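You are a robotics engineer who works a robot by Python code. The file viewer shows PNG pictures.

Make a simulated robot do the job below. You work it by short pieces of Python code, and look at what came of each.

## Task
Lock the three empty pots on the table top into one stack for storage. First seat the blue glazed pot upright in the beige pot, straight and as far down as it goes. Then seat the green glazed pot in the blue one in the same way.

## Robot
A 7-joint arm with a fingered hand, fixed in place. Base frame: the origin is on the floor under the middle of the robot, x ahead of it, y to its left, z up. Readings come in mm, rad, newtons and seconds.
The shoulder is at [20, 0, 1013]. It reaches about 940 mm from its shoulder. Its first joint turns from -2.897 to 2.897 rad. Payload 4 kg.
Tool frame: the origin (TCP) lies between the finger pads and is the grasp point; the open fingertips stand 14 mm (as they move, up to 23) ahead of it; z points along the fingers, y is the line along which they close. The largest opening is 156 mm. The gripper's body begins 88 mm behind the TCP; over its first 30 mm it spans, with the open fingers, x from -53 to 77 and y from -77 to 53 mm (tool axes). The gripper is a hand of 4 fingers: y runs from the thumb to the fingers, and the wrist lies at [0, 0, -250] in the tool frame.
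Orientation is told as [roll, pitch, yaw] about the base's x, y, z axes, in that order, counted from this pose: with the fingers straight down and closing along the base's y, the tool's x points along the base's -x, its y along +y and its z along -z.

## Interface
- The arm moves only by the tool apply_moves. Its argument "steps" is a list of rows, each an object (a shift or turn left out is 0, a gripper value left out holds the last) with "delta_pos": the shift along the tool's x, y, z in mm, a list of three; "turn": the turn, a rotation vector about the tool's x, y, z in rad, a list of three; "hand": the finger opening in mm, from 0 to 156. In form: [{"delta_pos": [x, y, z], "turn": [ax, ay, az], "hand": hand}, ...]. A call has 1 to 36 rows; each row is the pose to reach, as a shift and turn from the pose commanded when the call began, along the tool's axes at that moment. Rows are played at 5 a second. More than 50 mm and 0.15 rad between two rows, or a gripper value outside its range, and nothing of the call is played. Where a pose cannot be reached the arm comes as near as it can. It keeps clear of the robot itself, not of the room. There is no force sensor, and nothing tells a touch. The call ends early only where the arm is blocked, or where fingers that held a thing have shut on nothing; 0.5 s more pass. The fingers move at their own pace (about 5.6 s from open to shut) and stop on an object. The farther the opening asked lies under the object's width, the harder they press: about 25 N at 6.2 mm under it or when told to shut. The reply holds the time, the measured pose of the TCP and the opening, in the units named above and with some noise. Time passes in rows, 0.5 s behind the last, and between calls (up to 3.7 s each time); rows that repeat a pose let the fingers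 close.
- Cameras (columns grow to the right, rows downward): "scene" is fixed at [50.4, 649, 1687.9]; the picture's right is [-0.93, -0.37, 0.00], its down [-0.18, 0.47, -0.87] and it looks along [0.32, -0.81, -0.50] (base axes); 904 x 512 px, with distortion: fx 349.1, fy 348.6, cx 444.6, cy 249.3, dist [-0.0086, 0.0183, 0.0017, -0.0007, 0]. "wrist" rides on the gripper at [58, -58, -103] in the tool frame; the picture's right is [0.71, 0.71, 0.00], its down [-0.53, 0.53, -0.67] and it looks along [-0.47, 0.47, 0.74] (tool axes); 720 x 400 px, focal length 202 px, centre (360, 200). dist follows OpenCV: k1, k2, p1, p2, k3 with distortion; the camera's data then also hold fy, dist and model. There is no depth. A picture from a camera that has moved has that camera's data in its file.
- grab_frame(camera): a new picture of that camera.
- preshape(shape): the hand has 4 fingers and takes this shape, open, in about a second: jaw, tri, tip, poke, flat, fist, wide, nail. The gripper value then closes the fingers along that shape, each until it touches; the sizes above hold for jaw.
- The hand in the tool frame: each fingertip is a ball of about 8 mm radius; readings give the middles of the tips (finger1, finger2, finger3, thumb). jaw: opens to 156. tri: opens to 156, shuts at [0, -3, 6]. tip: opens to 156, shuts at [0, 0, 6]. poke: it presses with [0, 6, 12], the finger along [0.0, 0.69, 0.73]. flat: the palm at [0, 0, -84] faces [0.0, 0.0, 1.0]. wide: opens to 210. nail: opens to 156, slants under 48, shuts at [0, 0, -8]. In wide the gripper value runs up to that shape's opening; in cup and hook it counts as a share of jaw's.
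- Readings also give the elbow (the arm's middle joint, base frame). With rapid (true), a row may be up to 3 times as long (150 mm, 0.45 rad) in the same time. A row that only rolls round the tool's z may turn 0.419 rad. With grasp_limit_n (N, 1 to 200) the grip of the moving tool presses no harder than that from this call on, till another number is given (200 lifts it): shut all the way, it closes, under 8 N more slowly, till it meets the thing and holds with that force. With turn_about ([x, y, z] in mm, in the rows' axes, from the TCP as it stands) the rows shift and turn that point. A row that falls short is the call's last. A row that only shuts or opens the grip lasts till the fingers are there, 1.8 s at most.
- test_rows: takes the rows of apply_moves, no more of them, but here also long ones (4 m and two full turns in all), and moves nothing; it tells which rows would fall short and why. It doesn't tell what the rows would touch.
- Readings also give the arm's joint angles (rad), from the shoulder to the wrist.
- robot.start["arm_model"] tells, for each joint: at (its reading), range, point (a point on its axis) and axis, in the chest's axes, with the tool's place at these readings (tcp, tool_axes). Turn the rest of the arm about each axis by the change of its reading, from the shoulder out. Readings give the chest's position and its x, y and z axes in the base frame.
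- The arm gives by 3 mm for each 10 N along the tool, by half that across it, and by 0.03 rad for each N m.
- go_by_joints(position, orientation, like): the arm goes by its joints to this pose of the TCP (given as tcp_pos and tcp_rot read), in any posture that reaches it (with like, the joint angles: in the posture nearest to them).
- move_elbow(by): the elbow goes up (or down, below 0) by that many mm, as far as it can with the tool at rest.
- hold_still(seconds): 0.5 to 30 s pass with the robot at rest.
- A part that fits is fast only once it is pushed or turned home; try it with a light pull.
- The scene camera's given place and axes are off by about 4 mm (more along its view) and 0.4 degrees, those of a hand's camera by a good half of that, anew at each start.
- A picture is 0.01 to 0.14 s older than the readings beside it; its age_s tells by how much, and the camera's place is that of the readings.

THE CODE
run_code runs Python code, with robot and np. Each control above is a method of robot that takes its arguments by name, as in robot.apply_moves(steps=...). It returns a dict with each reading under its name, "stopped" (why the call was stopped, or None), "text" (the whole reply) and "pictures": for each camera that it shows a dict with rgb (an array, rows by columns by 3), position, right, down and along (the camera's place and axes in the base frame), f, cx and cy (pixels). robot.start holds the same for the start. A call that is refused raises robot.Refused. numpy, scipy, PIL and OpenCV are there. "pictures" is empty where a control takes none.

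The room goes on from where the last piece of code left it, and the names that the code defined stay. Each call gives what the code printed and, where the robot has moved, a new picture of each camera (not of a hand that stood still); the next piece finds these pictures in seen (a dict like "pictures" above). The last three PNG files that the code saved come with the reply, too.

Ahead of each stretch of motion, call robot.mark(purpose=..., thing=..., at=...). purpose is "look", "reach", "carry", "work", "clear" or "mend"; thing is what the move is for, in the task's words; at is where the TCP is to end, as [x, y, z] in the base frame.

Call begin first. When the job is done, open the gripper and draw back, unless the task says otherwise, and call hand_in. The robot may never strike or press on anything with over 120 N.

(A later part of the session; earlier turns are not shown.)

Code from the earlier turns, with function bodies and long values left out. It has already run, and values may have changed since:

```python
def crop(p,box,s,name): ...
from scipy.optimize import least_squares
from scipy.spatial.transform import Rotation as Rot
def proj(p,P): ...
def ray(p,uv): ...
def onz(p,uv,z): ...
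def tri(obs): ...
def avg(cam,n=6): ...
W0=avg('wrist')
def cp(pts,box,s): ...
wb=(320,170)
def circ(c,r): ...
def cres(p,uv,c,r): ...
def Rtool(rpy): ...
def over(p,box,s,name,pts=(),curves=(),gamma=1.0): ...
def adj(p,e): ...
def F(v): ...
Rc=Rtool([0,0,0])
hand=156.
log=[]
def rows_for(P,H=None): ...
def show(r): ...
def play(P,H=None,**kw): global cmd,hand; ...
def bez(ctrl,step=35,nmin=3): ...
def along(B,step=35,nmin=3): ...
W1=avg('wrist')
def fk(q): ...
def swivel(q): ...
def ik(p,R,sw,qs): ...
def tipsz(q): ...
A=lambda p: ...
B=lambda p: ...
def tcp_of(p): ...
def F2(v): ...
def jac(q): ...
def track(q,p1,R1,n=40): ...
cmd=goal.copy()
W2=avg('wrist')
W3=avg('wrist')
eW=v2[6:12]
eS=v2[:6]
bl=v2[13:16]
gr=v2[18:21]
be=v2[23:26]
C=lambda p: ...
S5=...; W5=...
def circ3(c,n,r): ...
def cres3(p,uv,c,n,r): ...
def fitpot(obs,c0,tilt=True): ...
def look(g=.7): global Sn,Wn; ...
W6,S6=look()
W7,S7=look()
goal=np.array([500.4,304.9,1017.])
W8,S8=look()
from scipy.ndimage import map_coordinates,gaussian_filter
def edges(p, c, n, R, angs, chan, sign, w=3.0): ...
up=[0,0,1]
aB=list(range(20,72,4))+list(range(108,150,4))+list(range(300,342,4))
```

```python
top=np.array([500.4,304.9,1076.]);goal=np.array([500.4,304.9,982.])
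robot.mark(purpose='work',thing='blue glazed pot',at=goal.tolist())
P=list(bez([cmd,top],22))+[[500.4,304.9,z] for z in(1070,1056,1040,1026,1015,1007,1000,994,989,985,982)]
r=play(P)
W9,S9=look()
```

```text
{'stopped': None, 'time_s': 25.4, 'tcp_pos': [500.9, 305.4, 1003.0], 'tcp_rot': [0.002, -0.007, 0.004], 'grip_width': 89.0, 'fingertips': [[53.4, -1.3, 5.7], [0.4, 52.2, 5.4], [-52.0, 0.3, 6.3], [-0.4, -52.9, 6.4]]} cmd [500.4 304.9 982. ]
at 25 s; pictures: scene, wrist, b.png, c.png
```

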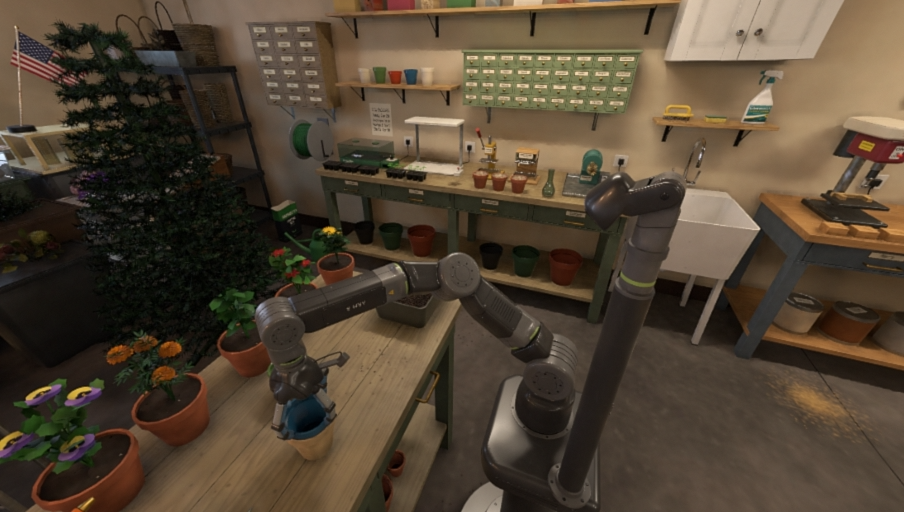

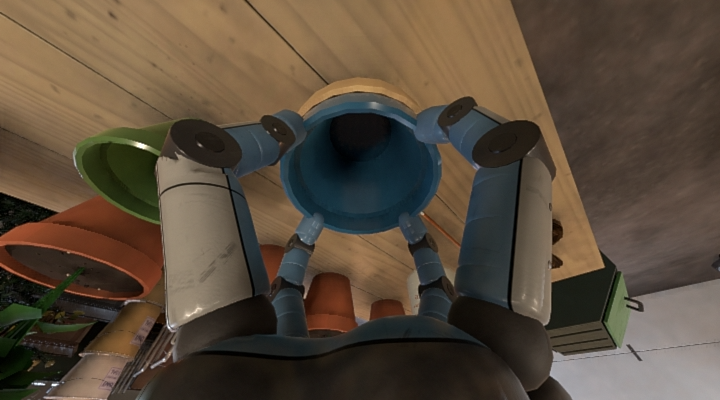

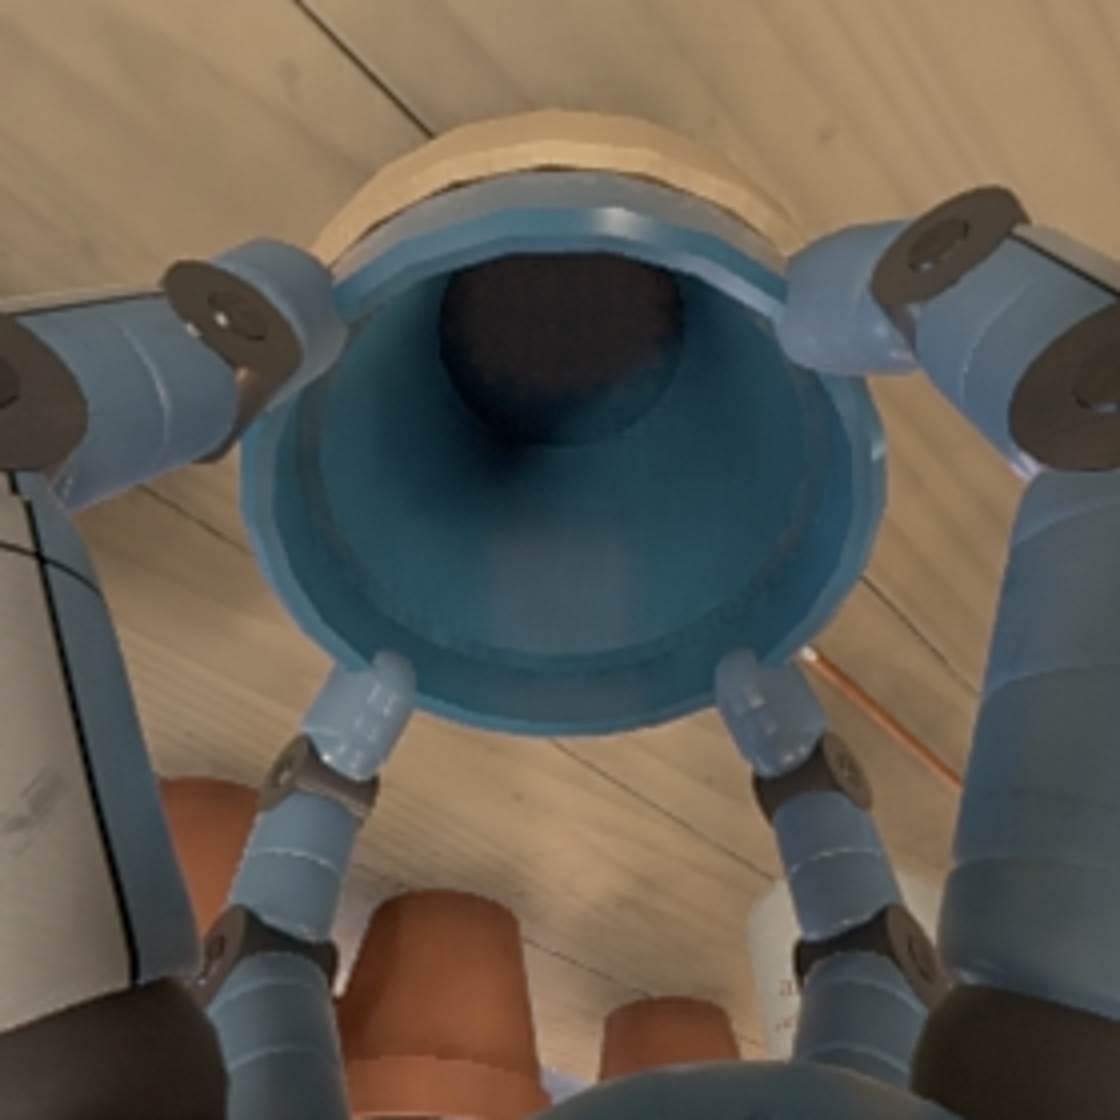

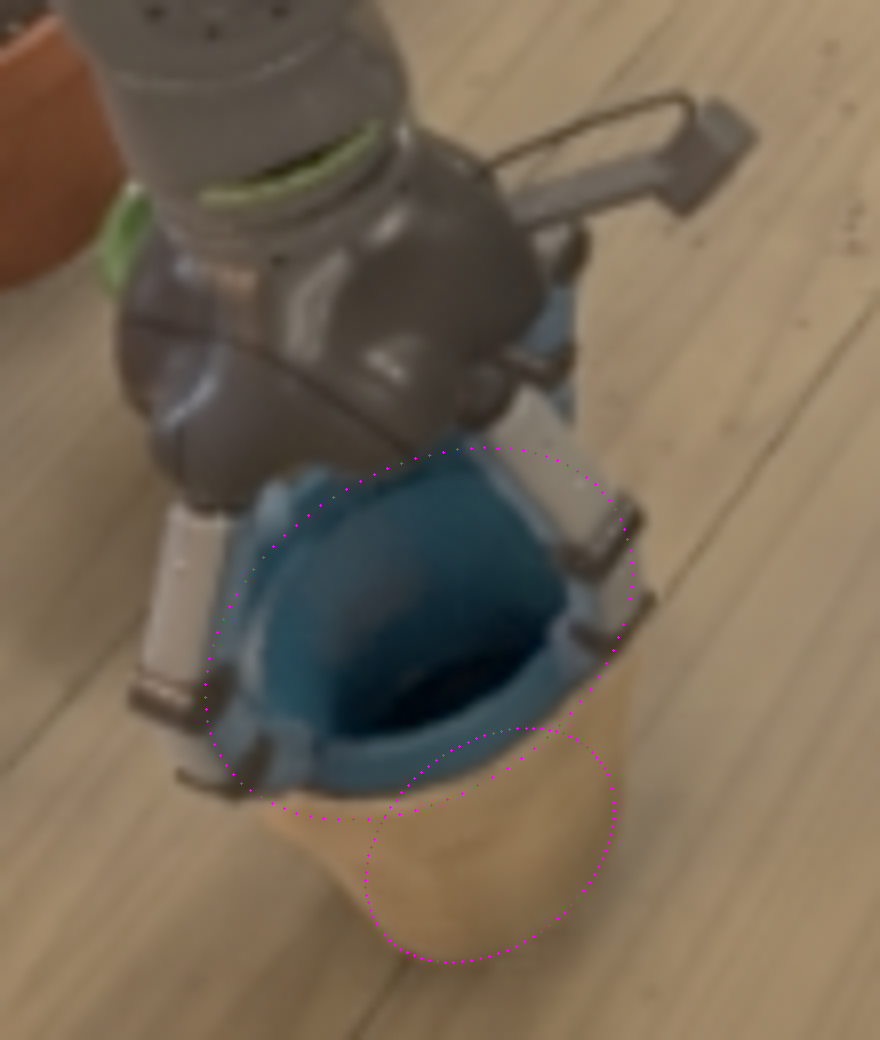

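```python
goal=np.array([500.4,304.9,1013.])
robot.mark(purpose='work',thing='blue glazed pot',at=goal.tolist())
r=play([[500.4,304.9,z] for z in(987,995,1002,1007,1010,1013)])
W10,S10=look()
over(W10,(290,70,430,130),8,'a.png',gamma=.6)
```

```text
{'stopped': None, 'time_s': 27.0, 'tcp_pos': [501.6, 304.1, 1012.4], 'tcp_rot': [-0.001, 0.005, -0.002], 'grip_width': 89.0, 'fingertips': [[53.4, -1.3, 5.7], [-0.5, 52.2, 6.0], [-52.0, 0.3, 6.3], [-0.4, -52.9, 6.4]]} cmd [ 500.4  304.9 1013. ]
at 27 s; pictures: scene, wrist, b.png, c.png, a.png
```

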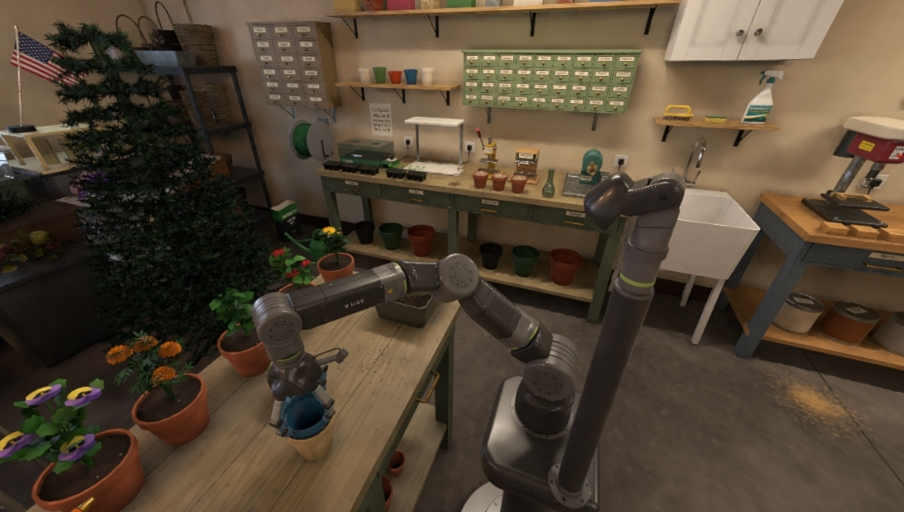

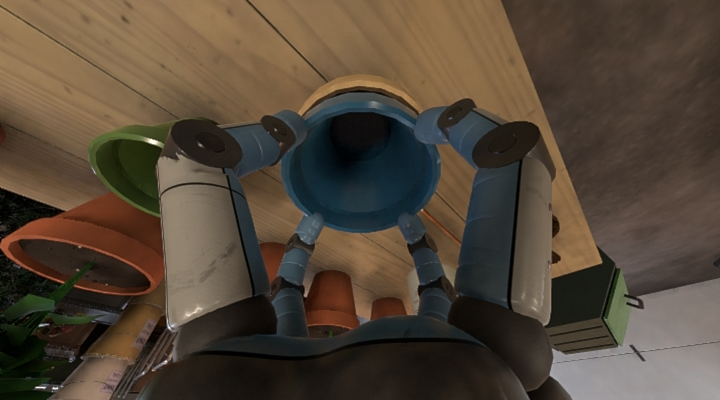

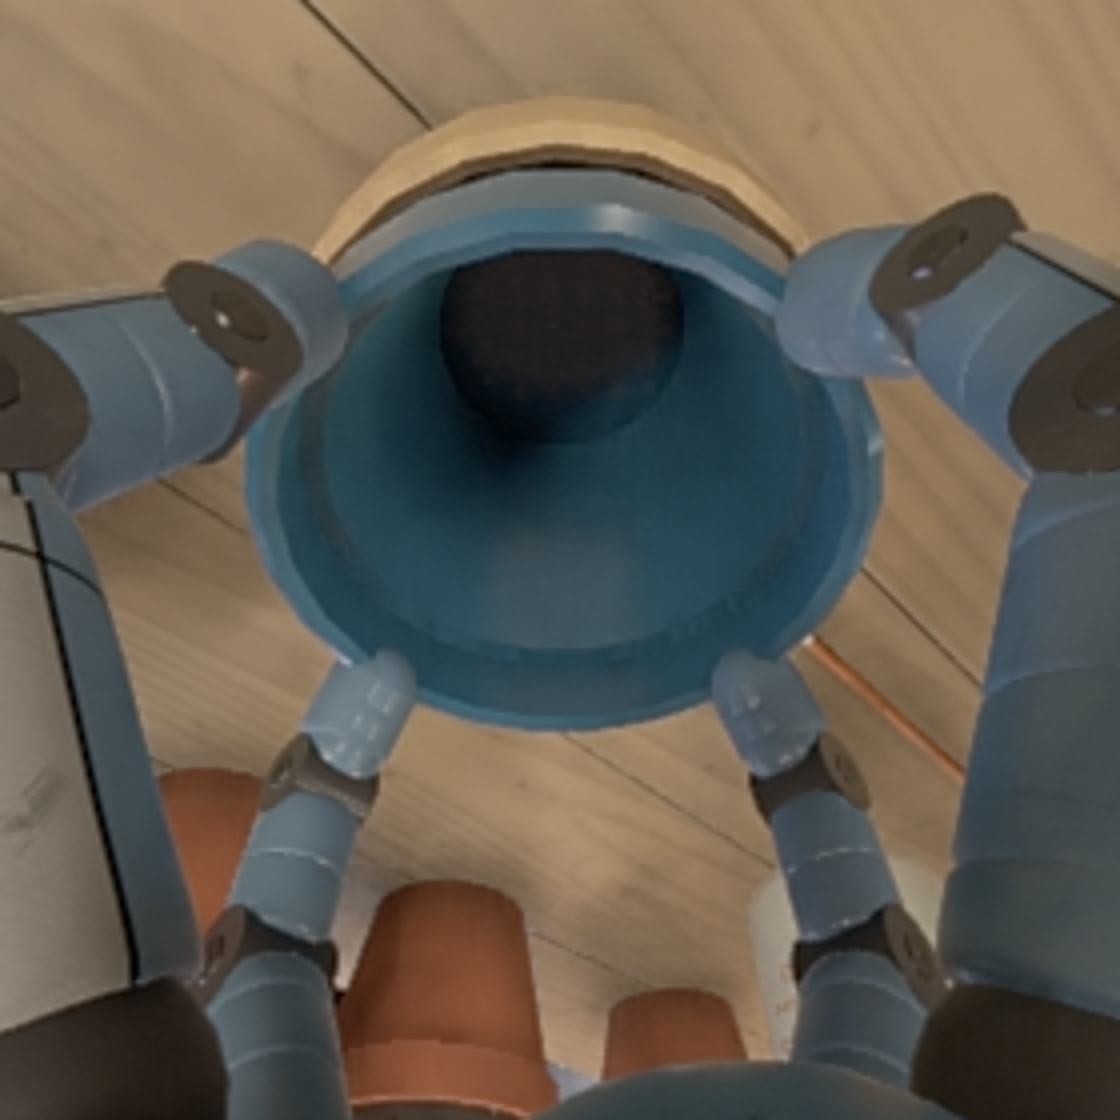

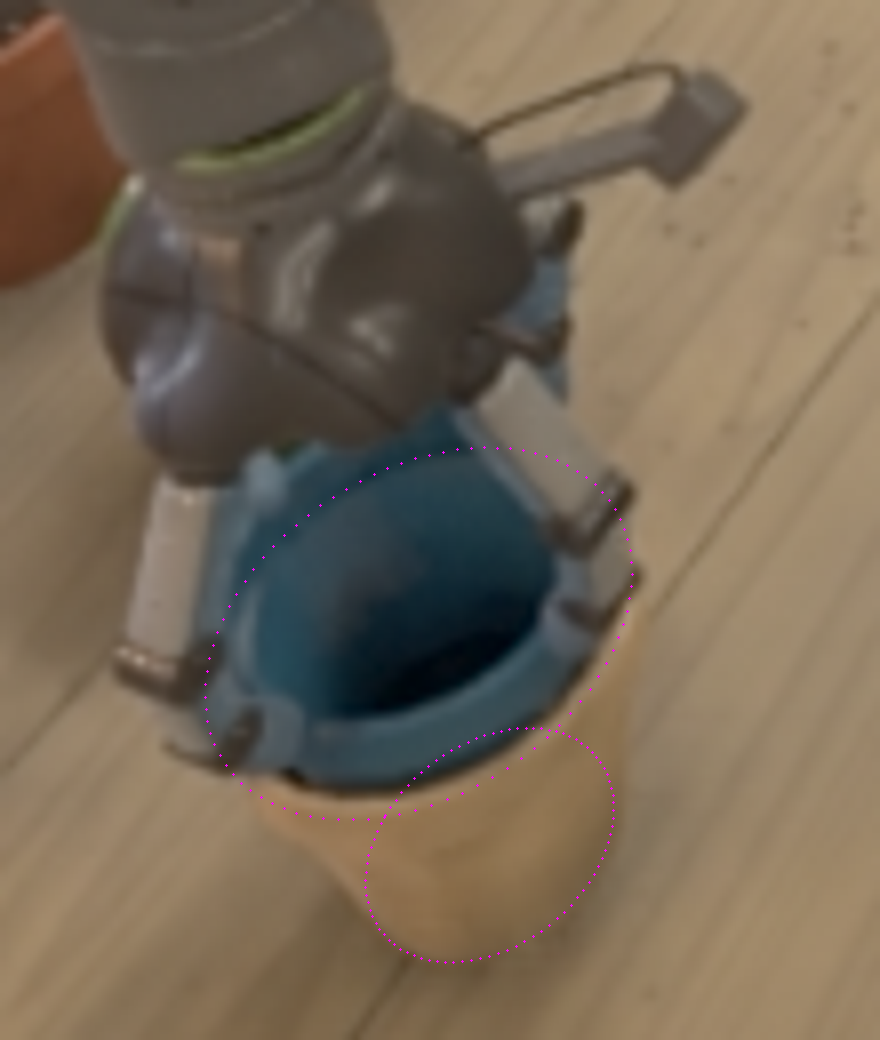

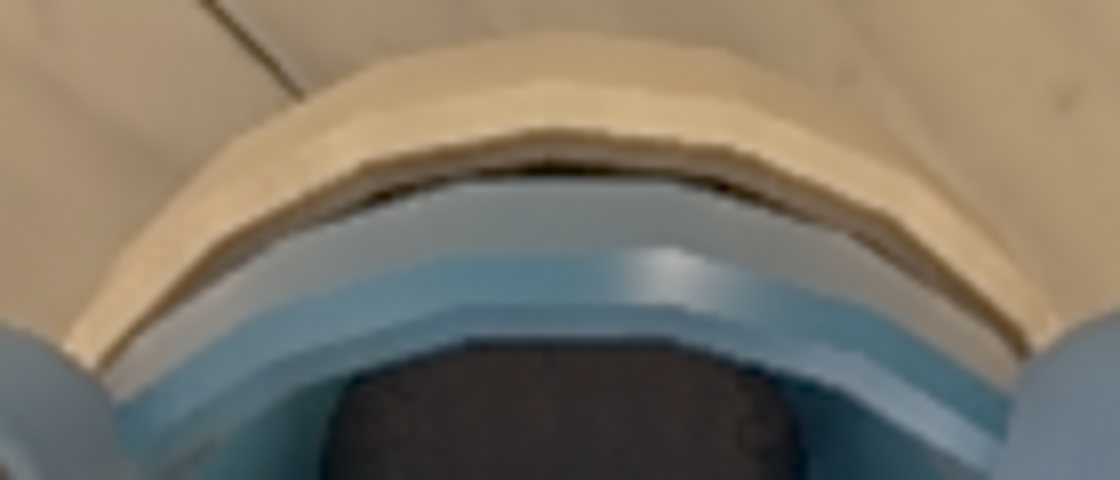

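```python
D=lambda p:cp(p,(290,70),8)
X=onz(W10,D([(215,243),(365,165),(545,127),(730,148),(893,220),(1005,320)]),978.5);print('beige vertices',np.degrees(np.arctan2(X[:,1]-be[1],X[:,0]-be[0]))%360)
X=onz(W10,D([(262,375),(468,307),(672,305),(858,372)]),1007);print('blue vertices',np.degrees(np.arctan2(X[:,1]-304.5,X[:,0]-501.5))%360)
# blue collar lower edge from three wrist views + scene
a3=adj(W3,eW);a1=adj(W1,eW);a0=adj(W0,eW)
p3=C([(470,212),(560,198),(650,207)]);p1=A([(430,80),(500,74),(580,80)]);p0=cp([(600,168),(640,163),(690,172)],wb,7)
s=least_squares(lambda u:np.r_[cres(a3,p3,bl+[0,0,u[0]],u[1]),cres(a1,p1,bl+[0,0,u[0]],u[1]),cres(a0,p0,bl+[0,0,u[0]],u[1])],[-17,51]);print('blue collar edge',s.x,s.fun)
a2=adj(W2,eW);E=lambda p:cp(p,(235,55),5)
for R_ in(50,51):print('green collar',R_,least_squares(lambda u:cres(a2,E([(130,790),(180,787),(250,797),(300,820)]),gr+[0,0,u[0]],R_),[-15]).x)
over(adj(W0,eW),(385,175,440,232),16,'a.png',gamma=.5,curves=[proj(a0,circ(bl+[0,0,s.x[0]],s.x[1]))[::3]])
over(W10,(70,100,190,230),7,'b.png',gamma=.7,curves=[proj(W10,circ(gr,51.5)),proj(W10,circ(gr,46.3))])
```

```text
beige vertices [258.1  243.53 228.27 212.86 197.46 183.55]
blue vertices [250.2  233.06 217.53 201.84]
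blue collar edge [-18.79  50.48] [-0.35 -0.12 -0.21  0.26  0.35  0.12 -0.36 -0.03  0.98]
green collar 50 [-15.66]
green collar 51 [-14.67]
at 27 s; pictures: a.png, b.png
```

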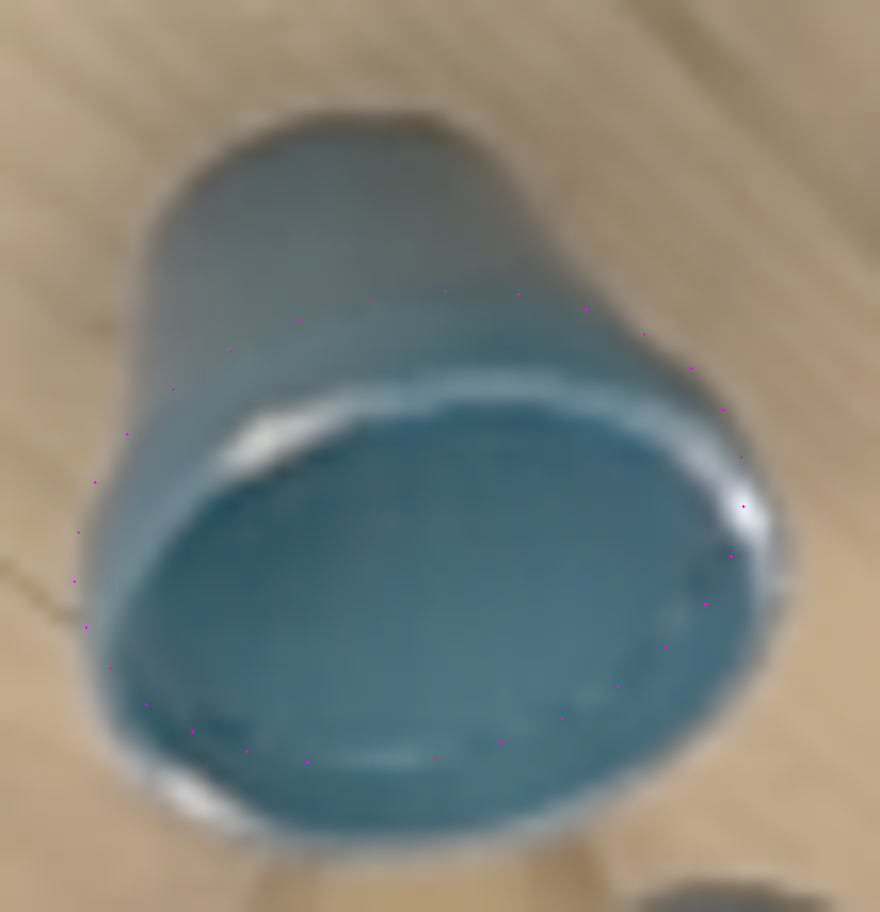

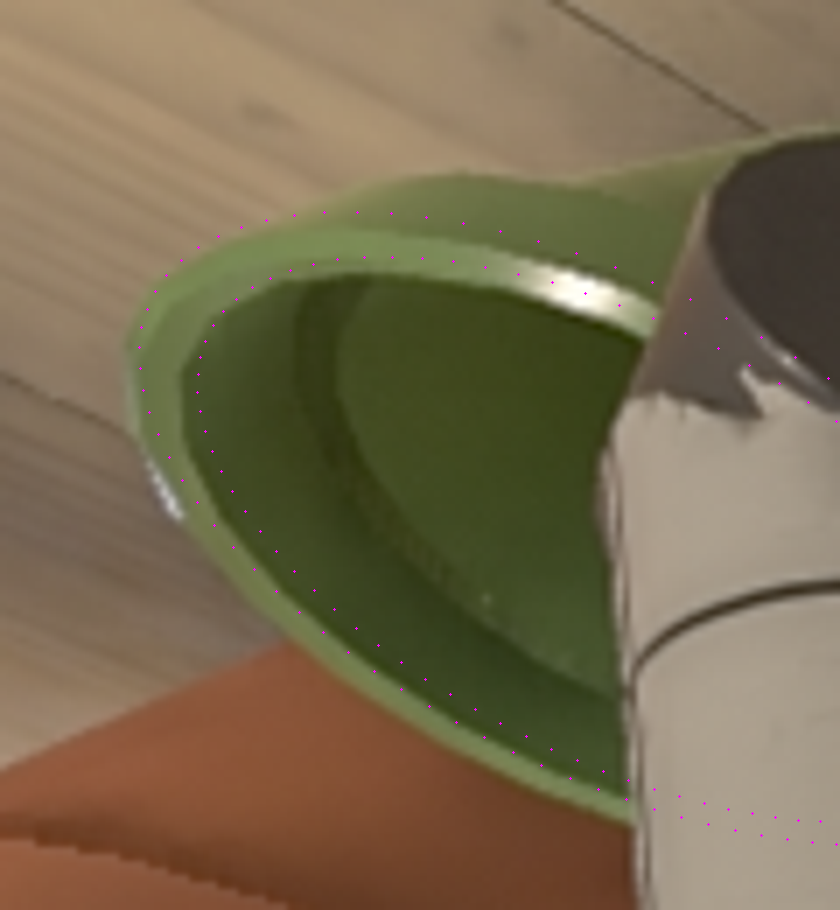

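```python
def rows2(P,Rs,H=None):
    out=rows_for(P,H)
    for o,R in zip(out,Rs):o['turn']=[float(x) for x in Rot.from_matrix(Rc.T@R).as_rotvec()]
    return out
def play2(P,Rs,H=None,**kw):
    global cmd,hand,Rc
    r=robot.apply_moves(steps=rows2(P,Rs,H),**kw)
    cmd=np.array(P[-1],float);Rc=Rs[-1]
    if H is not None:hand=H[-1]
    log.append(r);show(r)
    if r['stopped']:print(r['text'])
    return r
goal=np.array([500.4,304.9,984.])
Pu=list(bez([cmd,top],22))
zs=(1070,1056,1040,1026,1015,1008,1003,1001,999,996,992,988,984)
ys=[0]*len(Pu)+[1,3,5,7,9,11,14,17,20,23,25,25,25]
P=Pu+[[500.4,304.9,z] for z in zs];Rs=[Rtool([0,0,np.radians(y)]) for y in ys]
t=robot.test_rows(steps=rows2(P,Rs))['text'];print(t)
if t.startswith('every'):
    robot.mark(purpose='work',thing='blue glazed pot',at=goal.tolist())
    r=play2(P,Rs)
    W11,S11=look();over(W11,(290,70,430,130),8,'a.png',gamma=.6)
```

```text
every row is in reach
fingertips at the last pose, as now bent (base frame): [[453.0, 282.0, 978.0], [478.0, 352.0, 978.0], [548.0, 327.0, 978.0], [523.0, 257.0, 978.0]]
{'stopped': None, 'time_s': 30.8, 'tcp_pos': [499.8, 305.2, 1001.8], 'tcp_rot': [0.0, -0.007, 0.423], 'grip_width': 89.1, 'fingertips': [[53.2, -0.3, 5.6], [-0.6, 52.0, 5.4], [-52.9, -1.2, 6.1], [-0.4, -52.9, 6.4]]} cmd [500.4 304.9 984. ]
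at 31 s; pictures: scene, wrist, b.png, c.png, a.png
```

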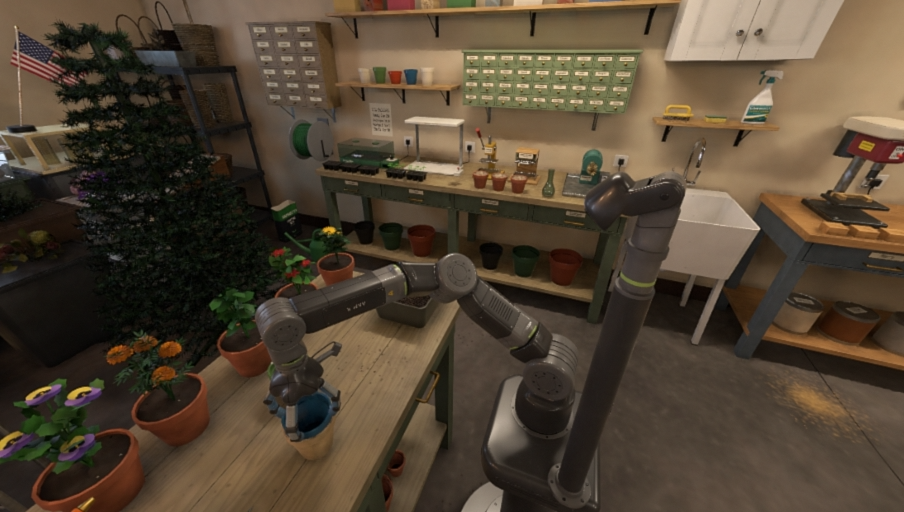

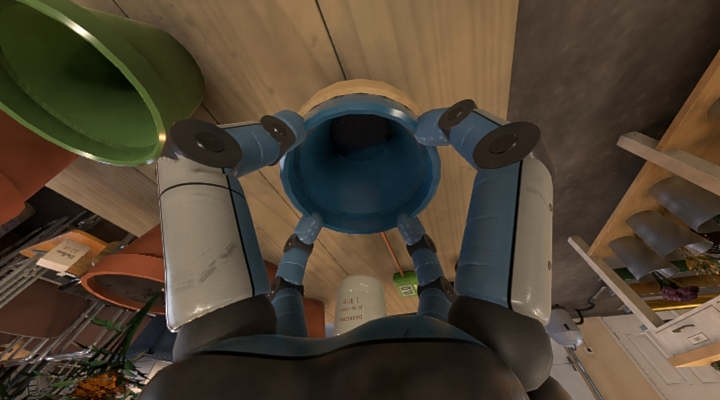

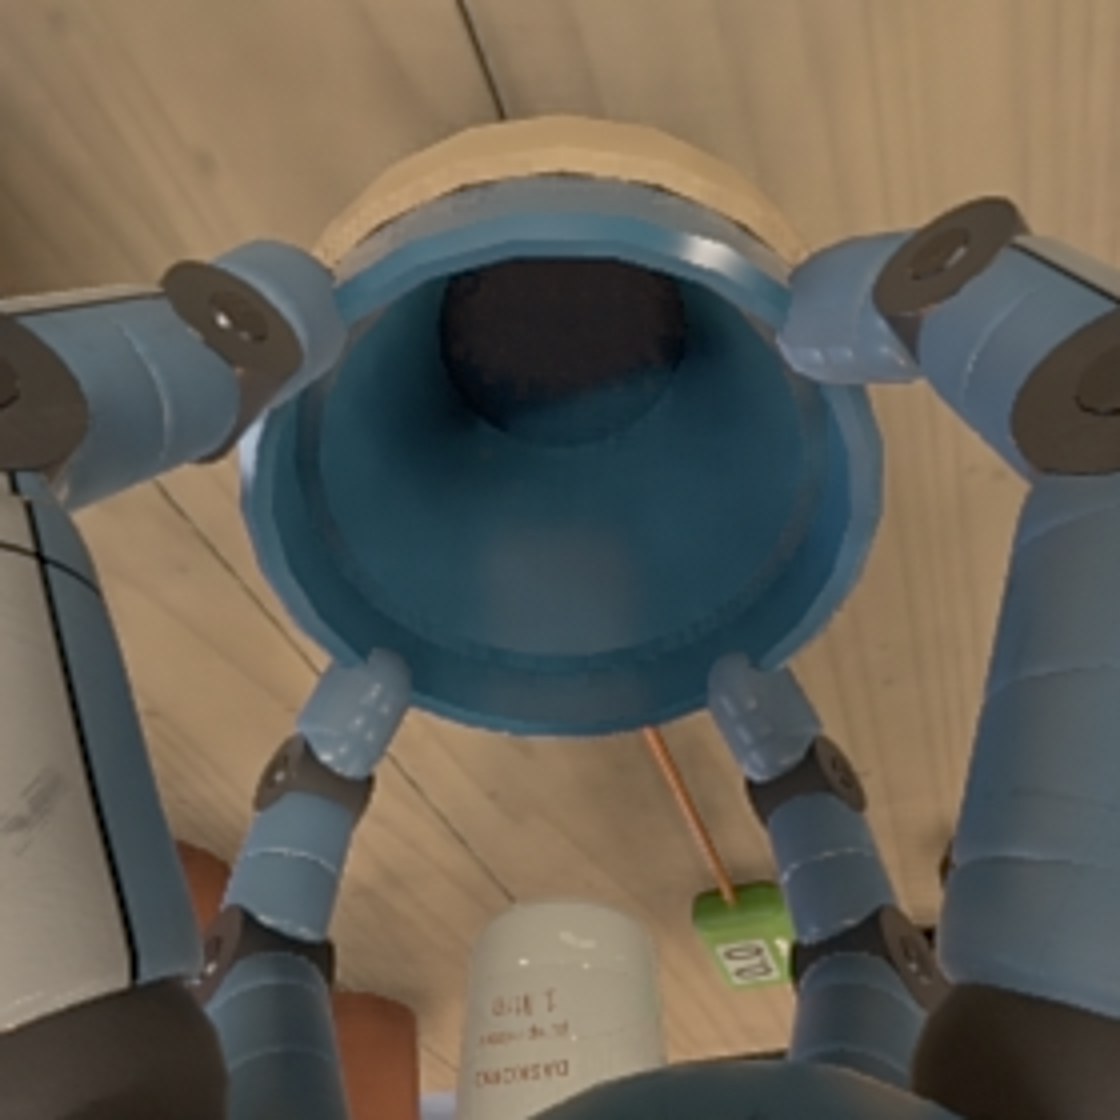

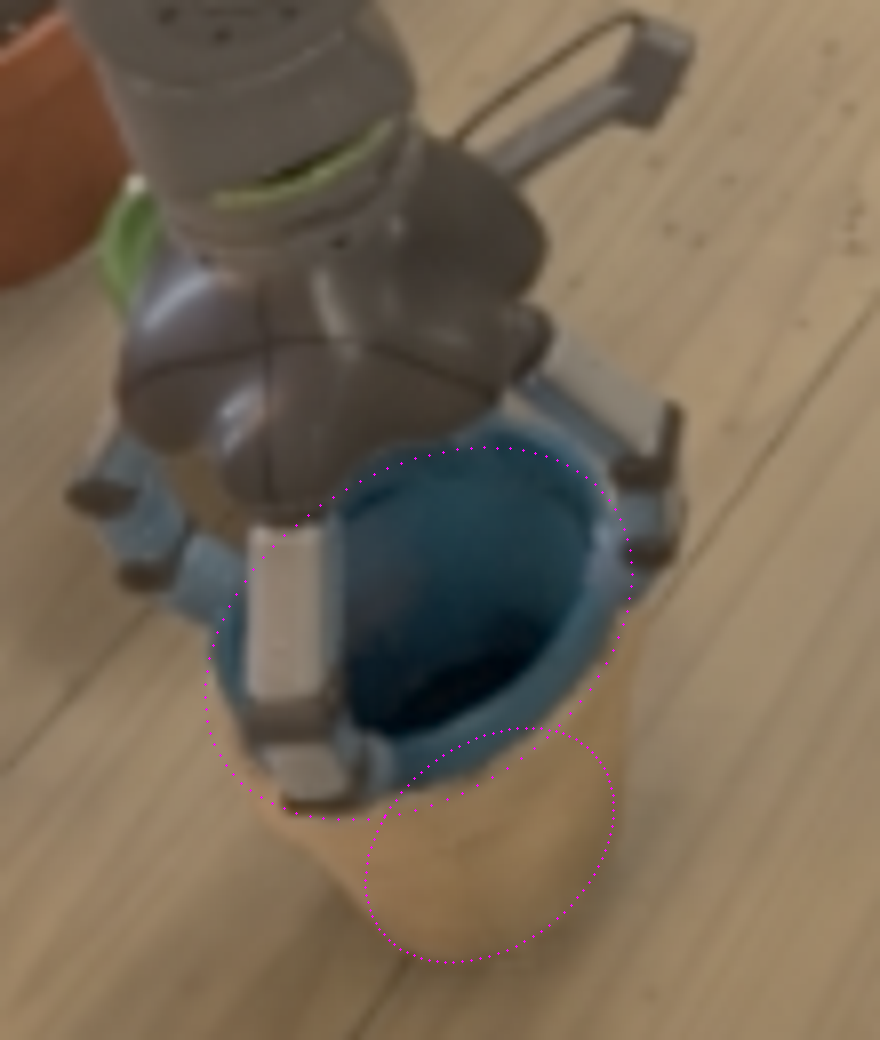

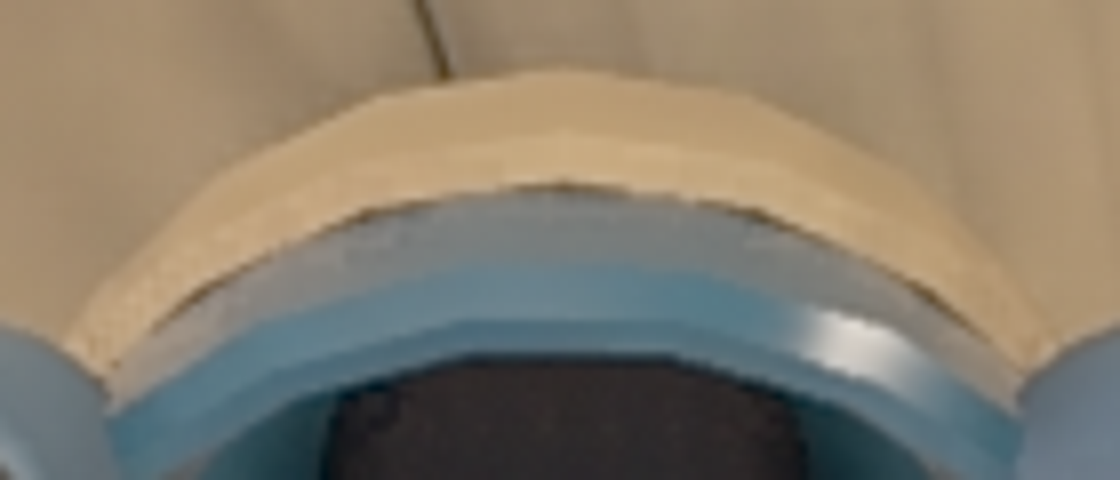

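```python
goal=np.array([500.4,304.9,1012.])
robot.mark(purpose='work',thing='blue glazed pot',at=goal.tolist())
r=play([[500.4,304.9,z] for z in(989,997,1004,1009,1012)])
W12,S12=look()
over(W12,(290,70,430,130),8,'a.png',gamma=.6)
```

```text
{'stopped': None, 'time_s': 32.4, 'tcp_pos': [499.2, 307.0, 1012.4], 'tcp_rot': [0.002, 0.001, 0.433], 'grip_width': 89.2, 'fingertips': [[53.2, -0.3, 5.6], [0.1, 51.2, 5.2], [-52.9, -1.2, 6.1], [-0.4, -52.9, 6.4]]} cmd [ 500.4  304.9 1012. ]
at 32 s; pictures: scene, wrist, b.png, c.png, a.png
```

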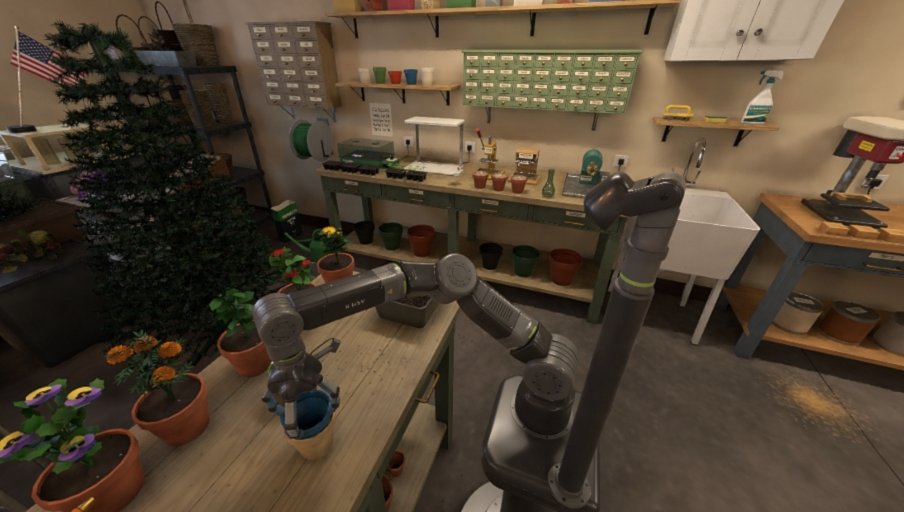

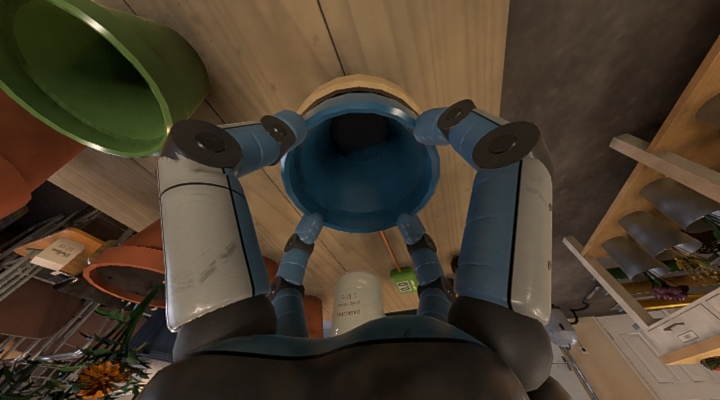

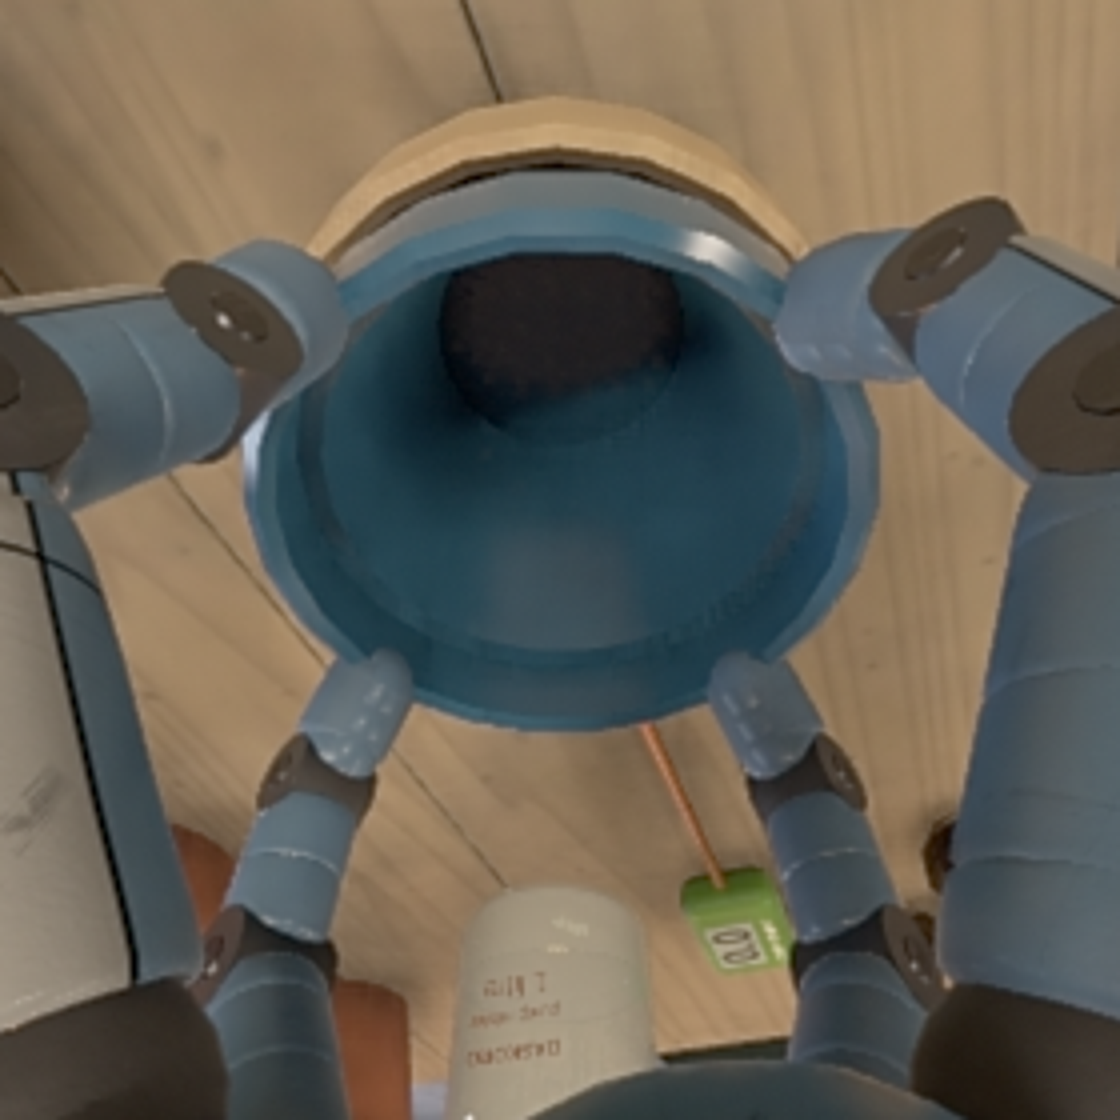

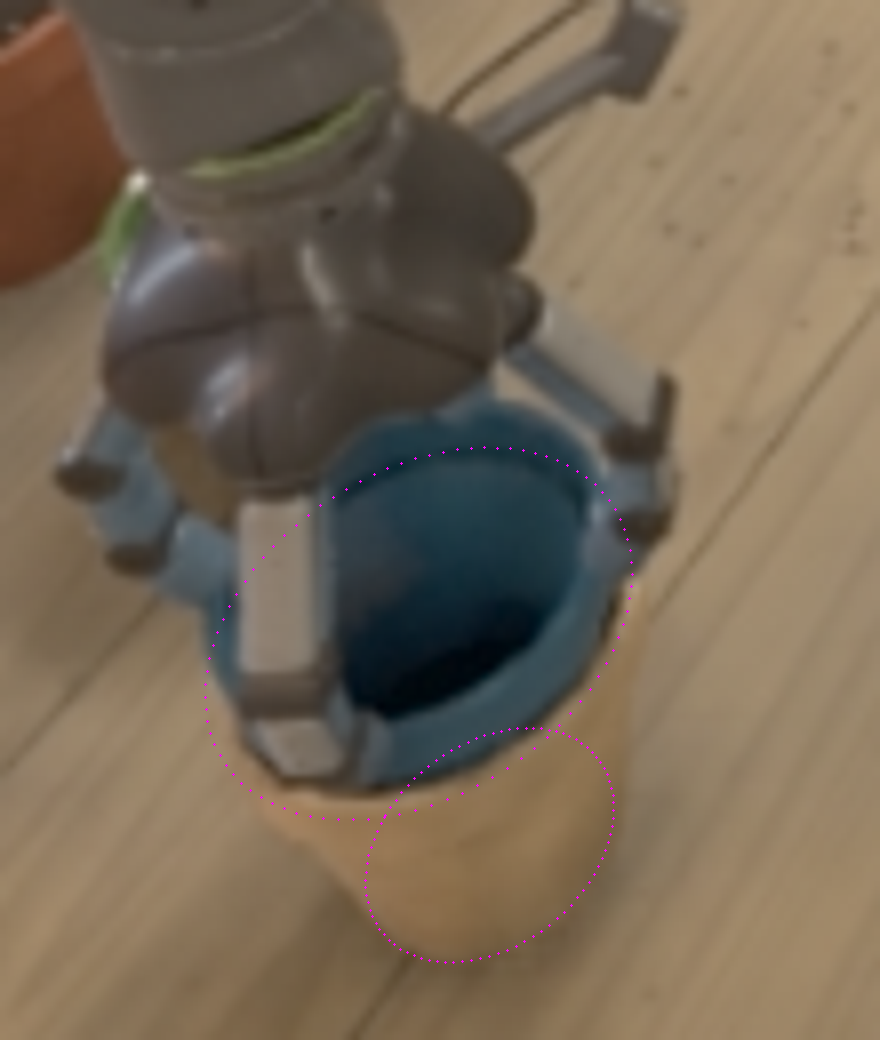

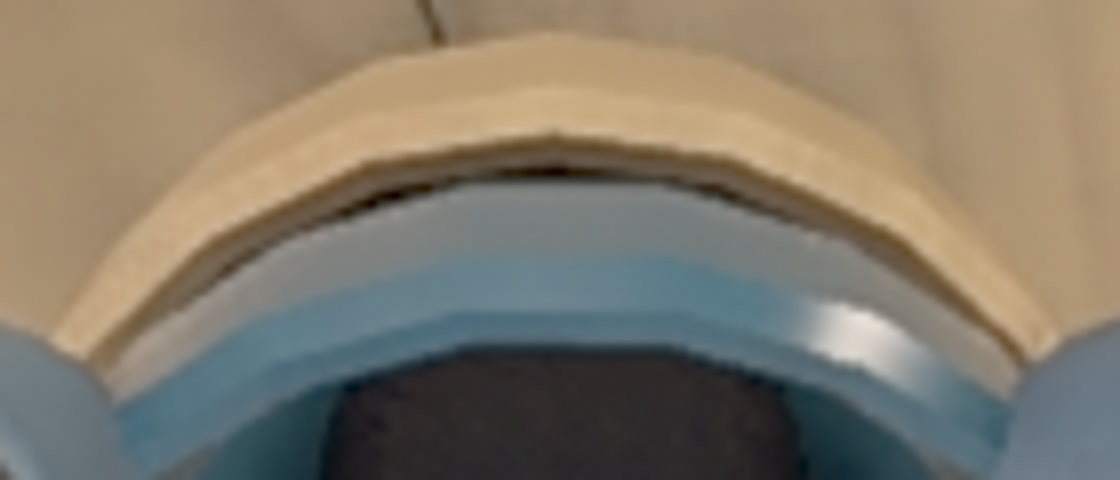

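```python
def vang(p,pts,z,R):
    X=onz(p,pts,z);c=least_squares(lambda c:np.linalg.norm(X[:,:2]-c,axis=1)-R,be[:2]).x
    a=np.degrees(np.arctan2(X[:,1]-c[1],X[:,0]-c[0]))%360
    m=np.degrees(np.angle(np.exp(1j*np.radians(a*24)).mean()))/24%15;print(c,a,m);return m
mb=vang(W12,D([(207,243),(365,165),(553,132),(735,157),(900,233)]),978.5,50.8)
ml=vang(W12,D([(262,380),(460,315),(675,314),(855,380)]),1006.5,48)
d=(ml-mb)%15;print('offset',d)
yaw=25-(d if 4<d<9 else 6.5)
goal=np.array([500.8,304.9,984.])
Pu=list(bez([cmd,top],22))
zs=(1070,1056,1040,1026,1015,1007,1000,994,988,984)
ys=list(np.linspace(25,yaw,len(Pu)+1)[1:])+[yaw]*len(zs)
P=Pu+[[500.8,304.9,z] for z in zs];Rs=[Rtool([0,0,np.radians(y)]) for y in ys]
robot.mark(purpose='work',thing='blue glazed pot',at=goal.tolist())
r=play2(P,Rs)
W13,S13=look();over(W13,(290,70,430,130),8,'a.png',gamma=.6)
```

```text
[498.93 304.29] [282.64 266.9  250.49 234.75 218.61] 10.679115516232454
[499.44 305.37] [273.93 257.44 241.08 225.9 ] 2.0620122550902207
offset 6.382896738857767
{'stopped': None, 'time_s': 35.7, 'tcp_pos': [500.5, 304.5, 1003.9], 'tcp_rot': [0.002, -0.006, 0.325], 'grip_width': 88.8, 'fingertips': [[53.2, -0.3, 5.6], [-0.7, 52.2, 5.8], [-52.9, -1.2, 6.1], [-0.4, -52.9, 6.4]]} cmd [500.8 304.9 984. ]
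at 36 s; pictures: scene, wrist, b.png, c.png, a.png
```

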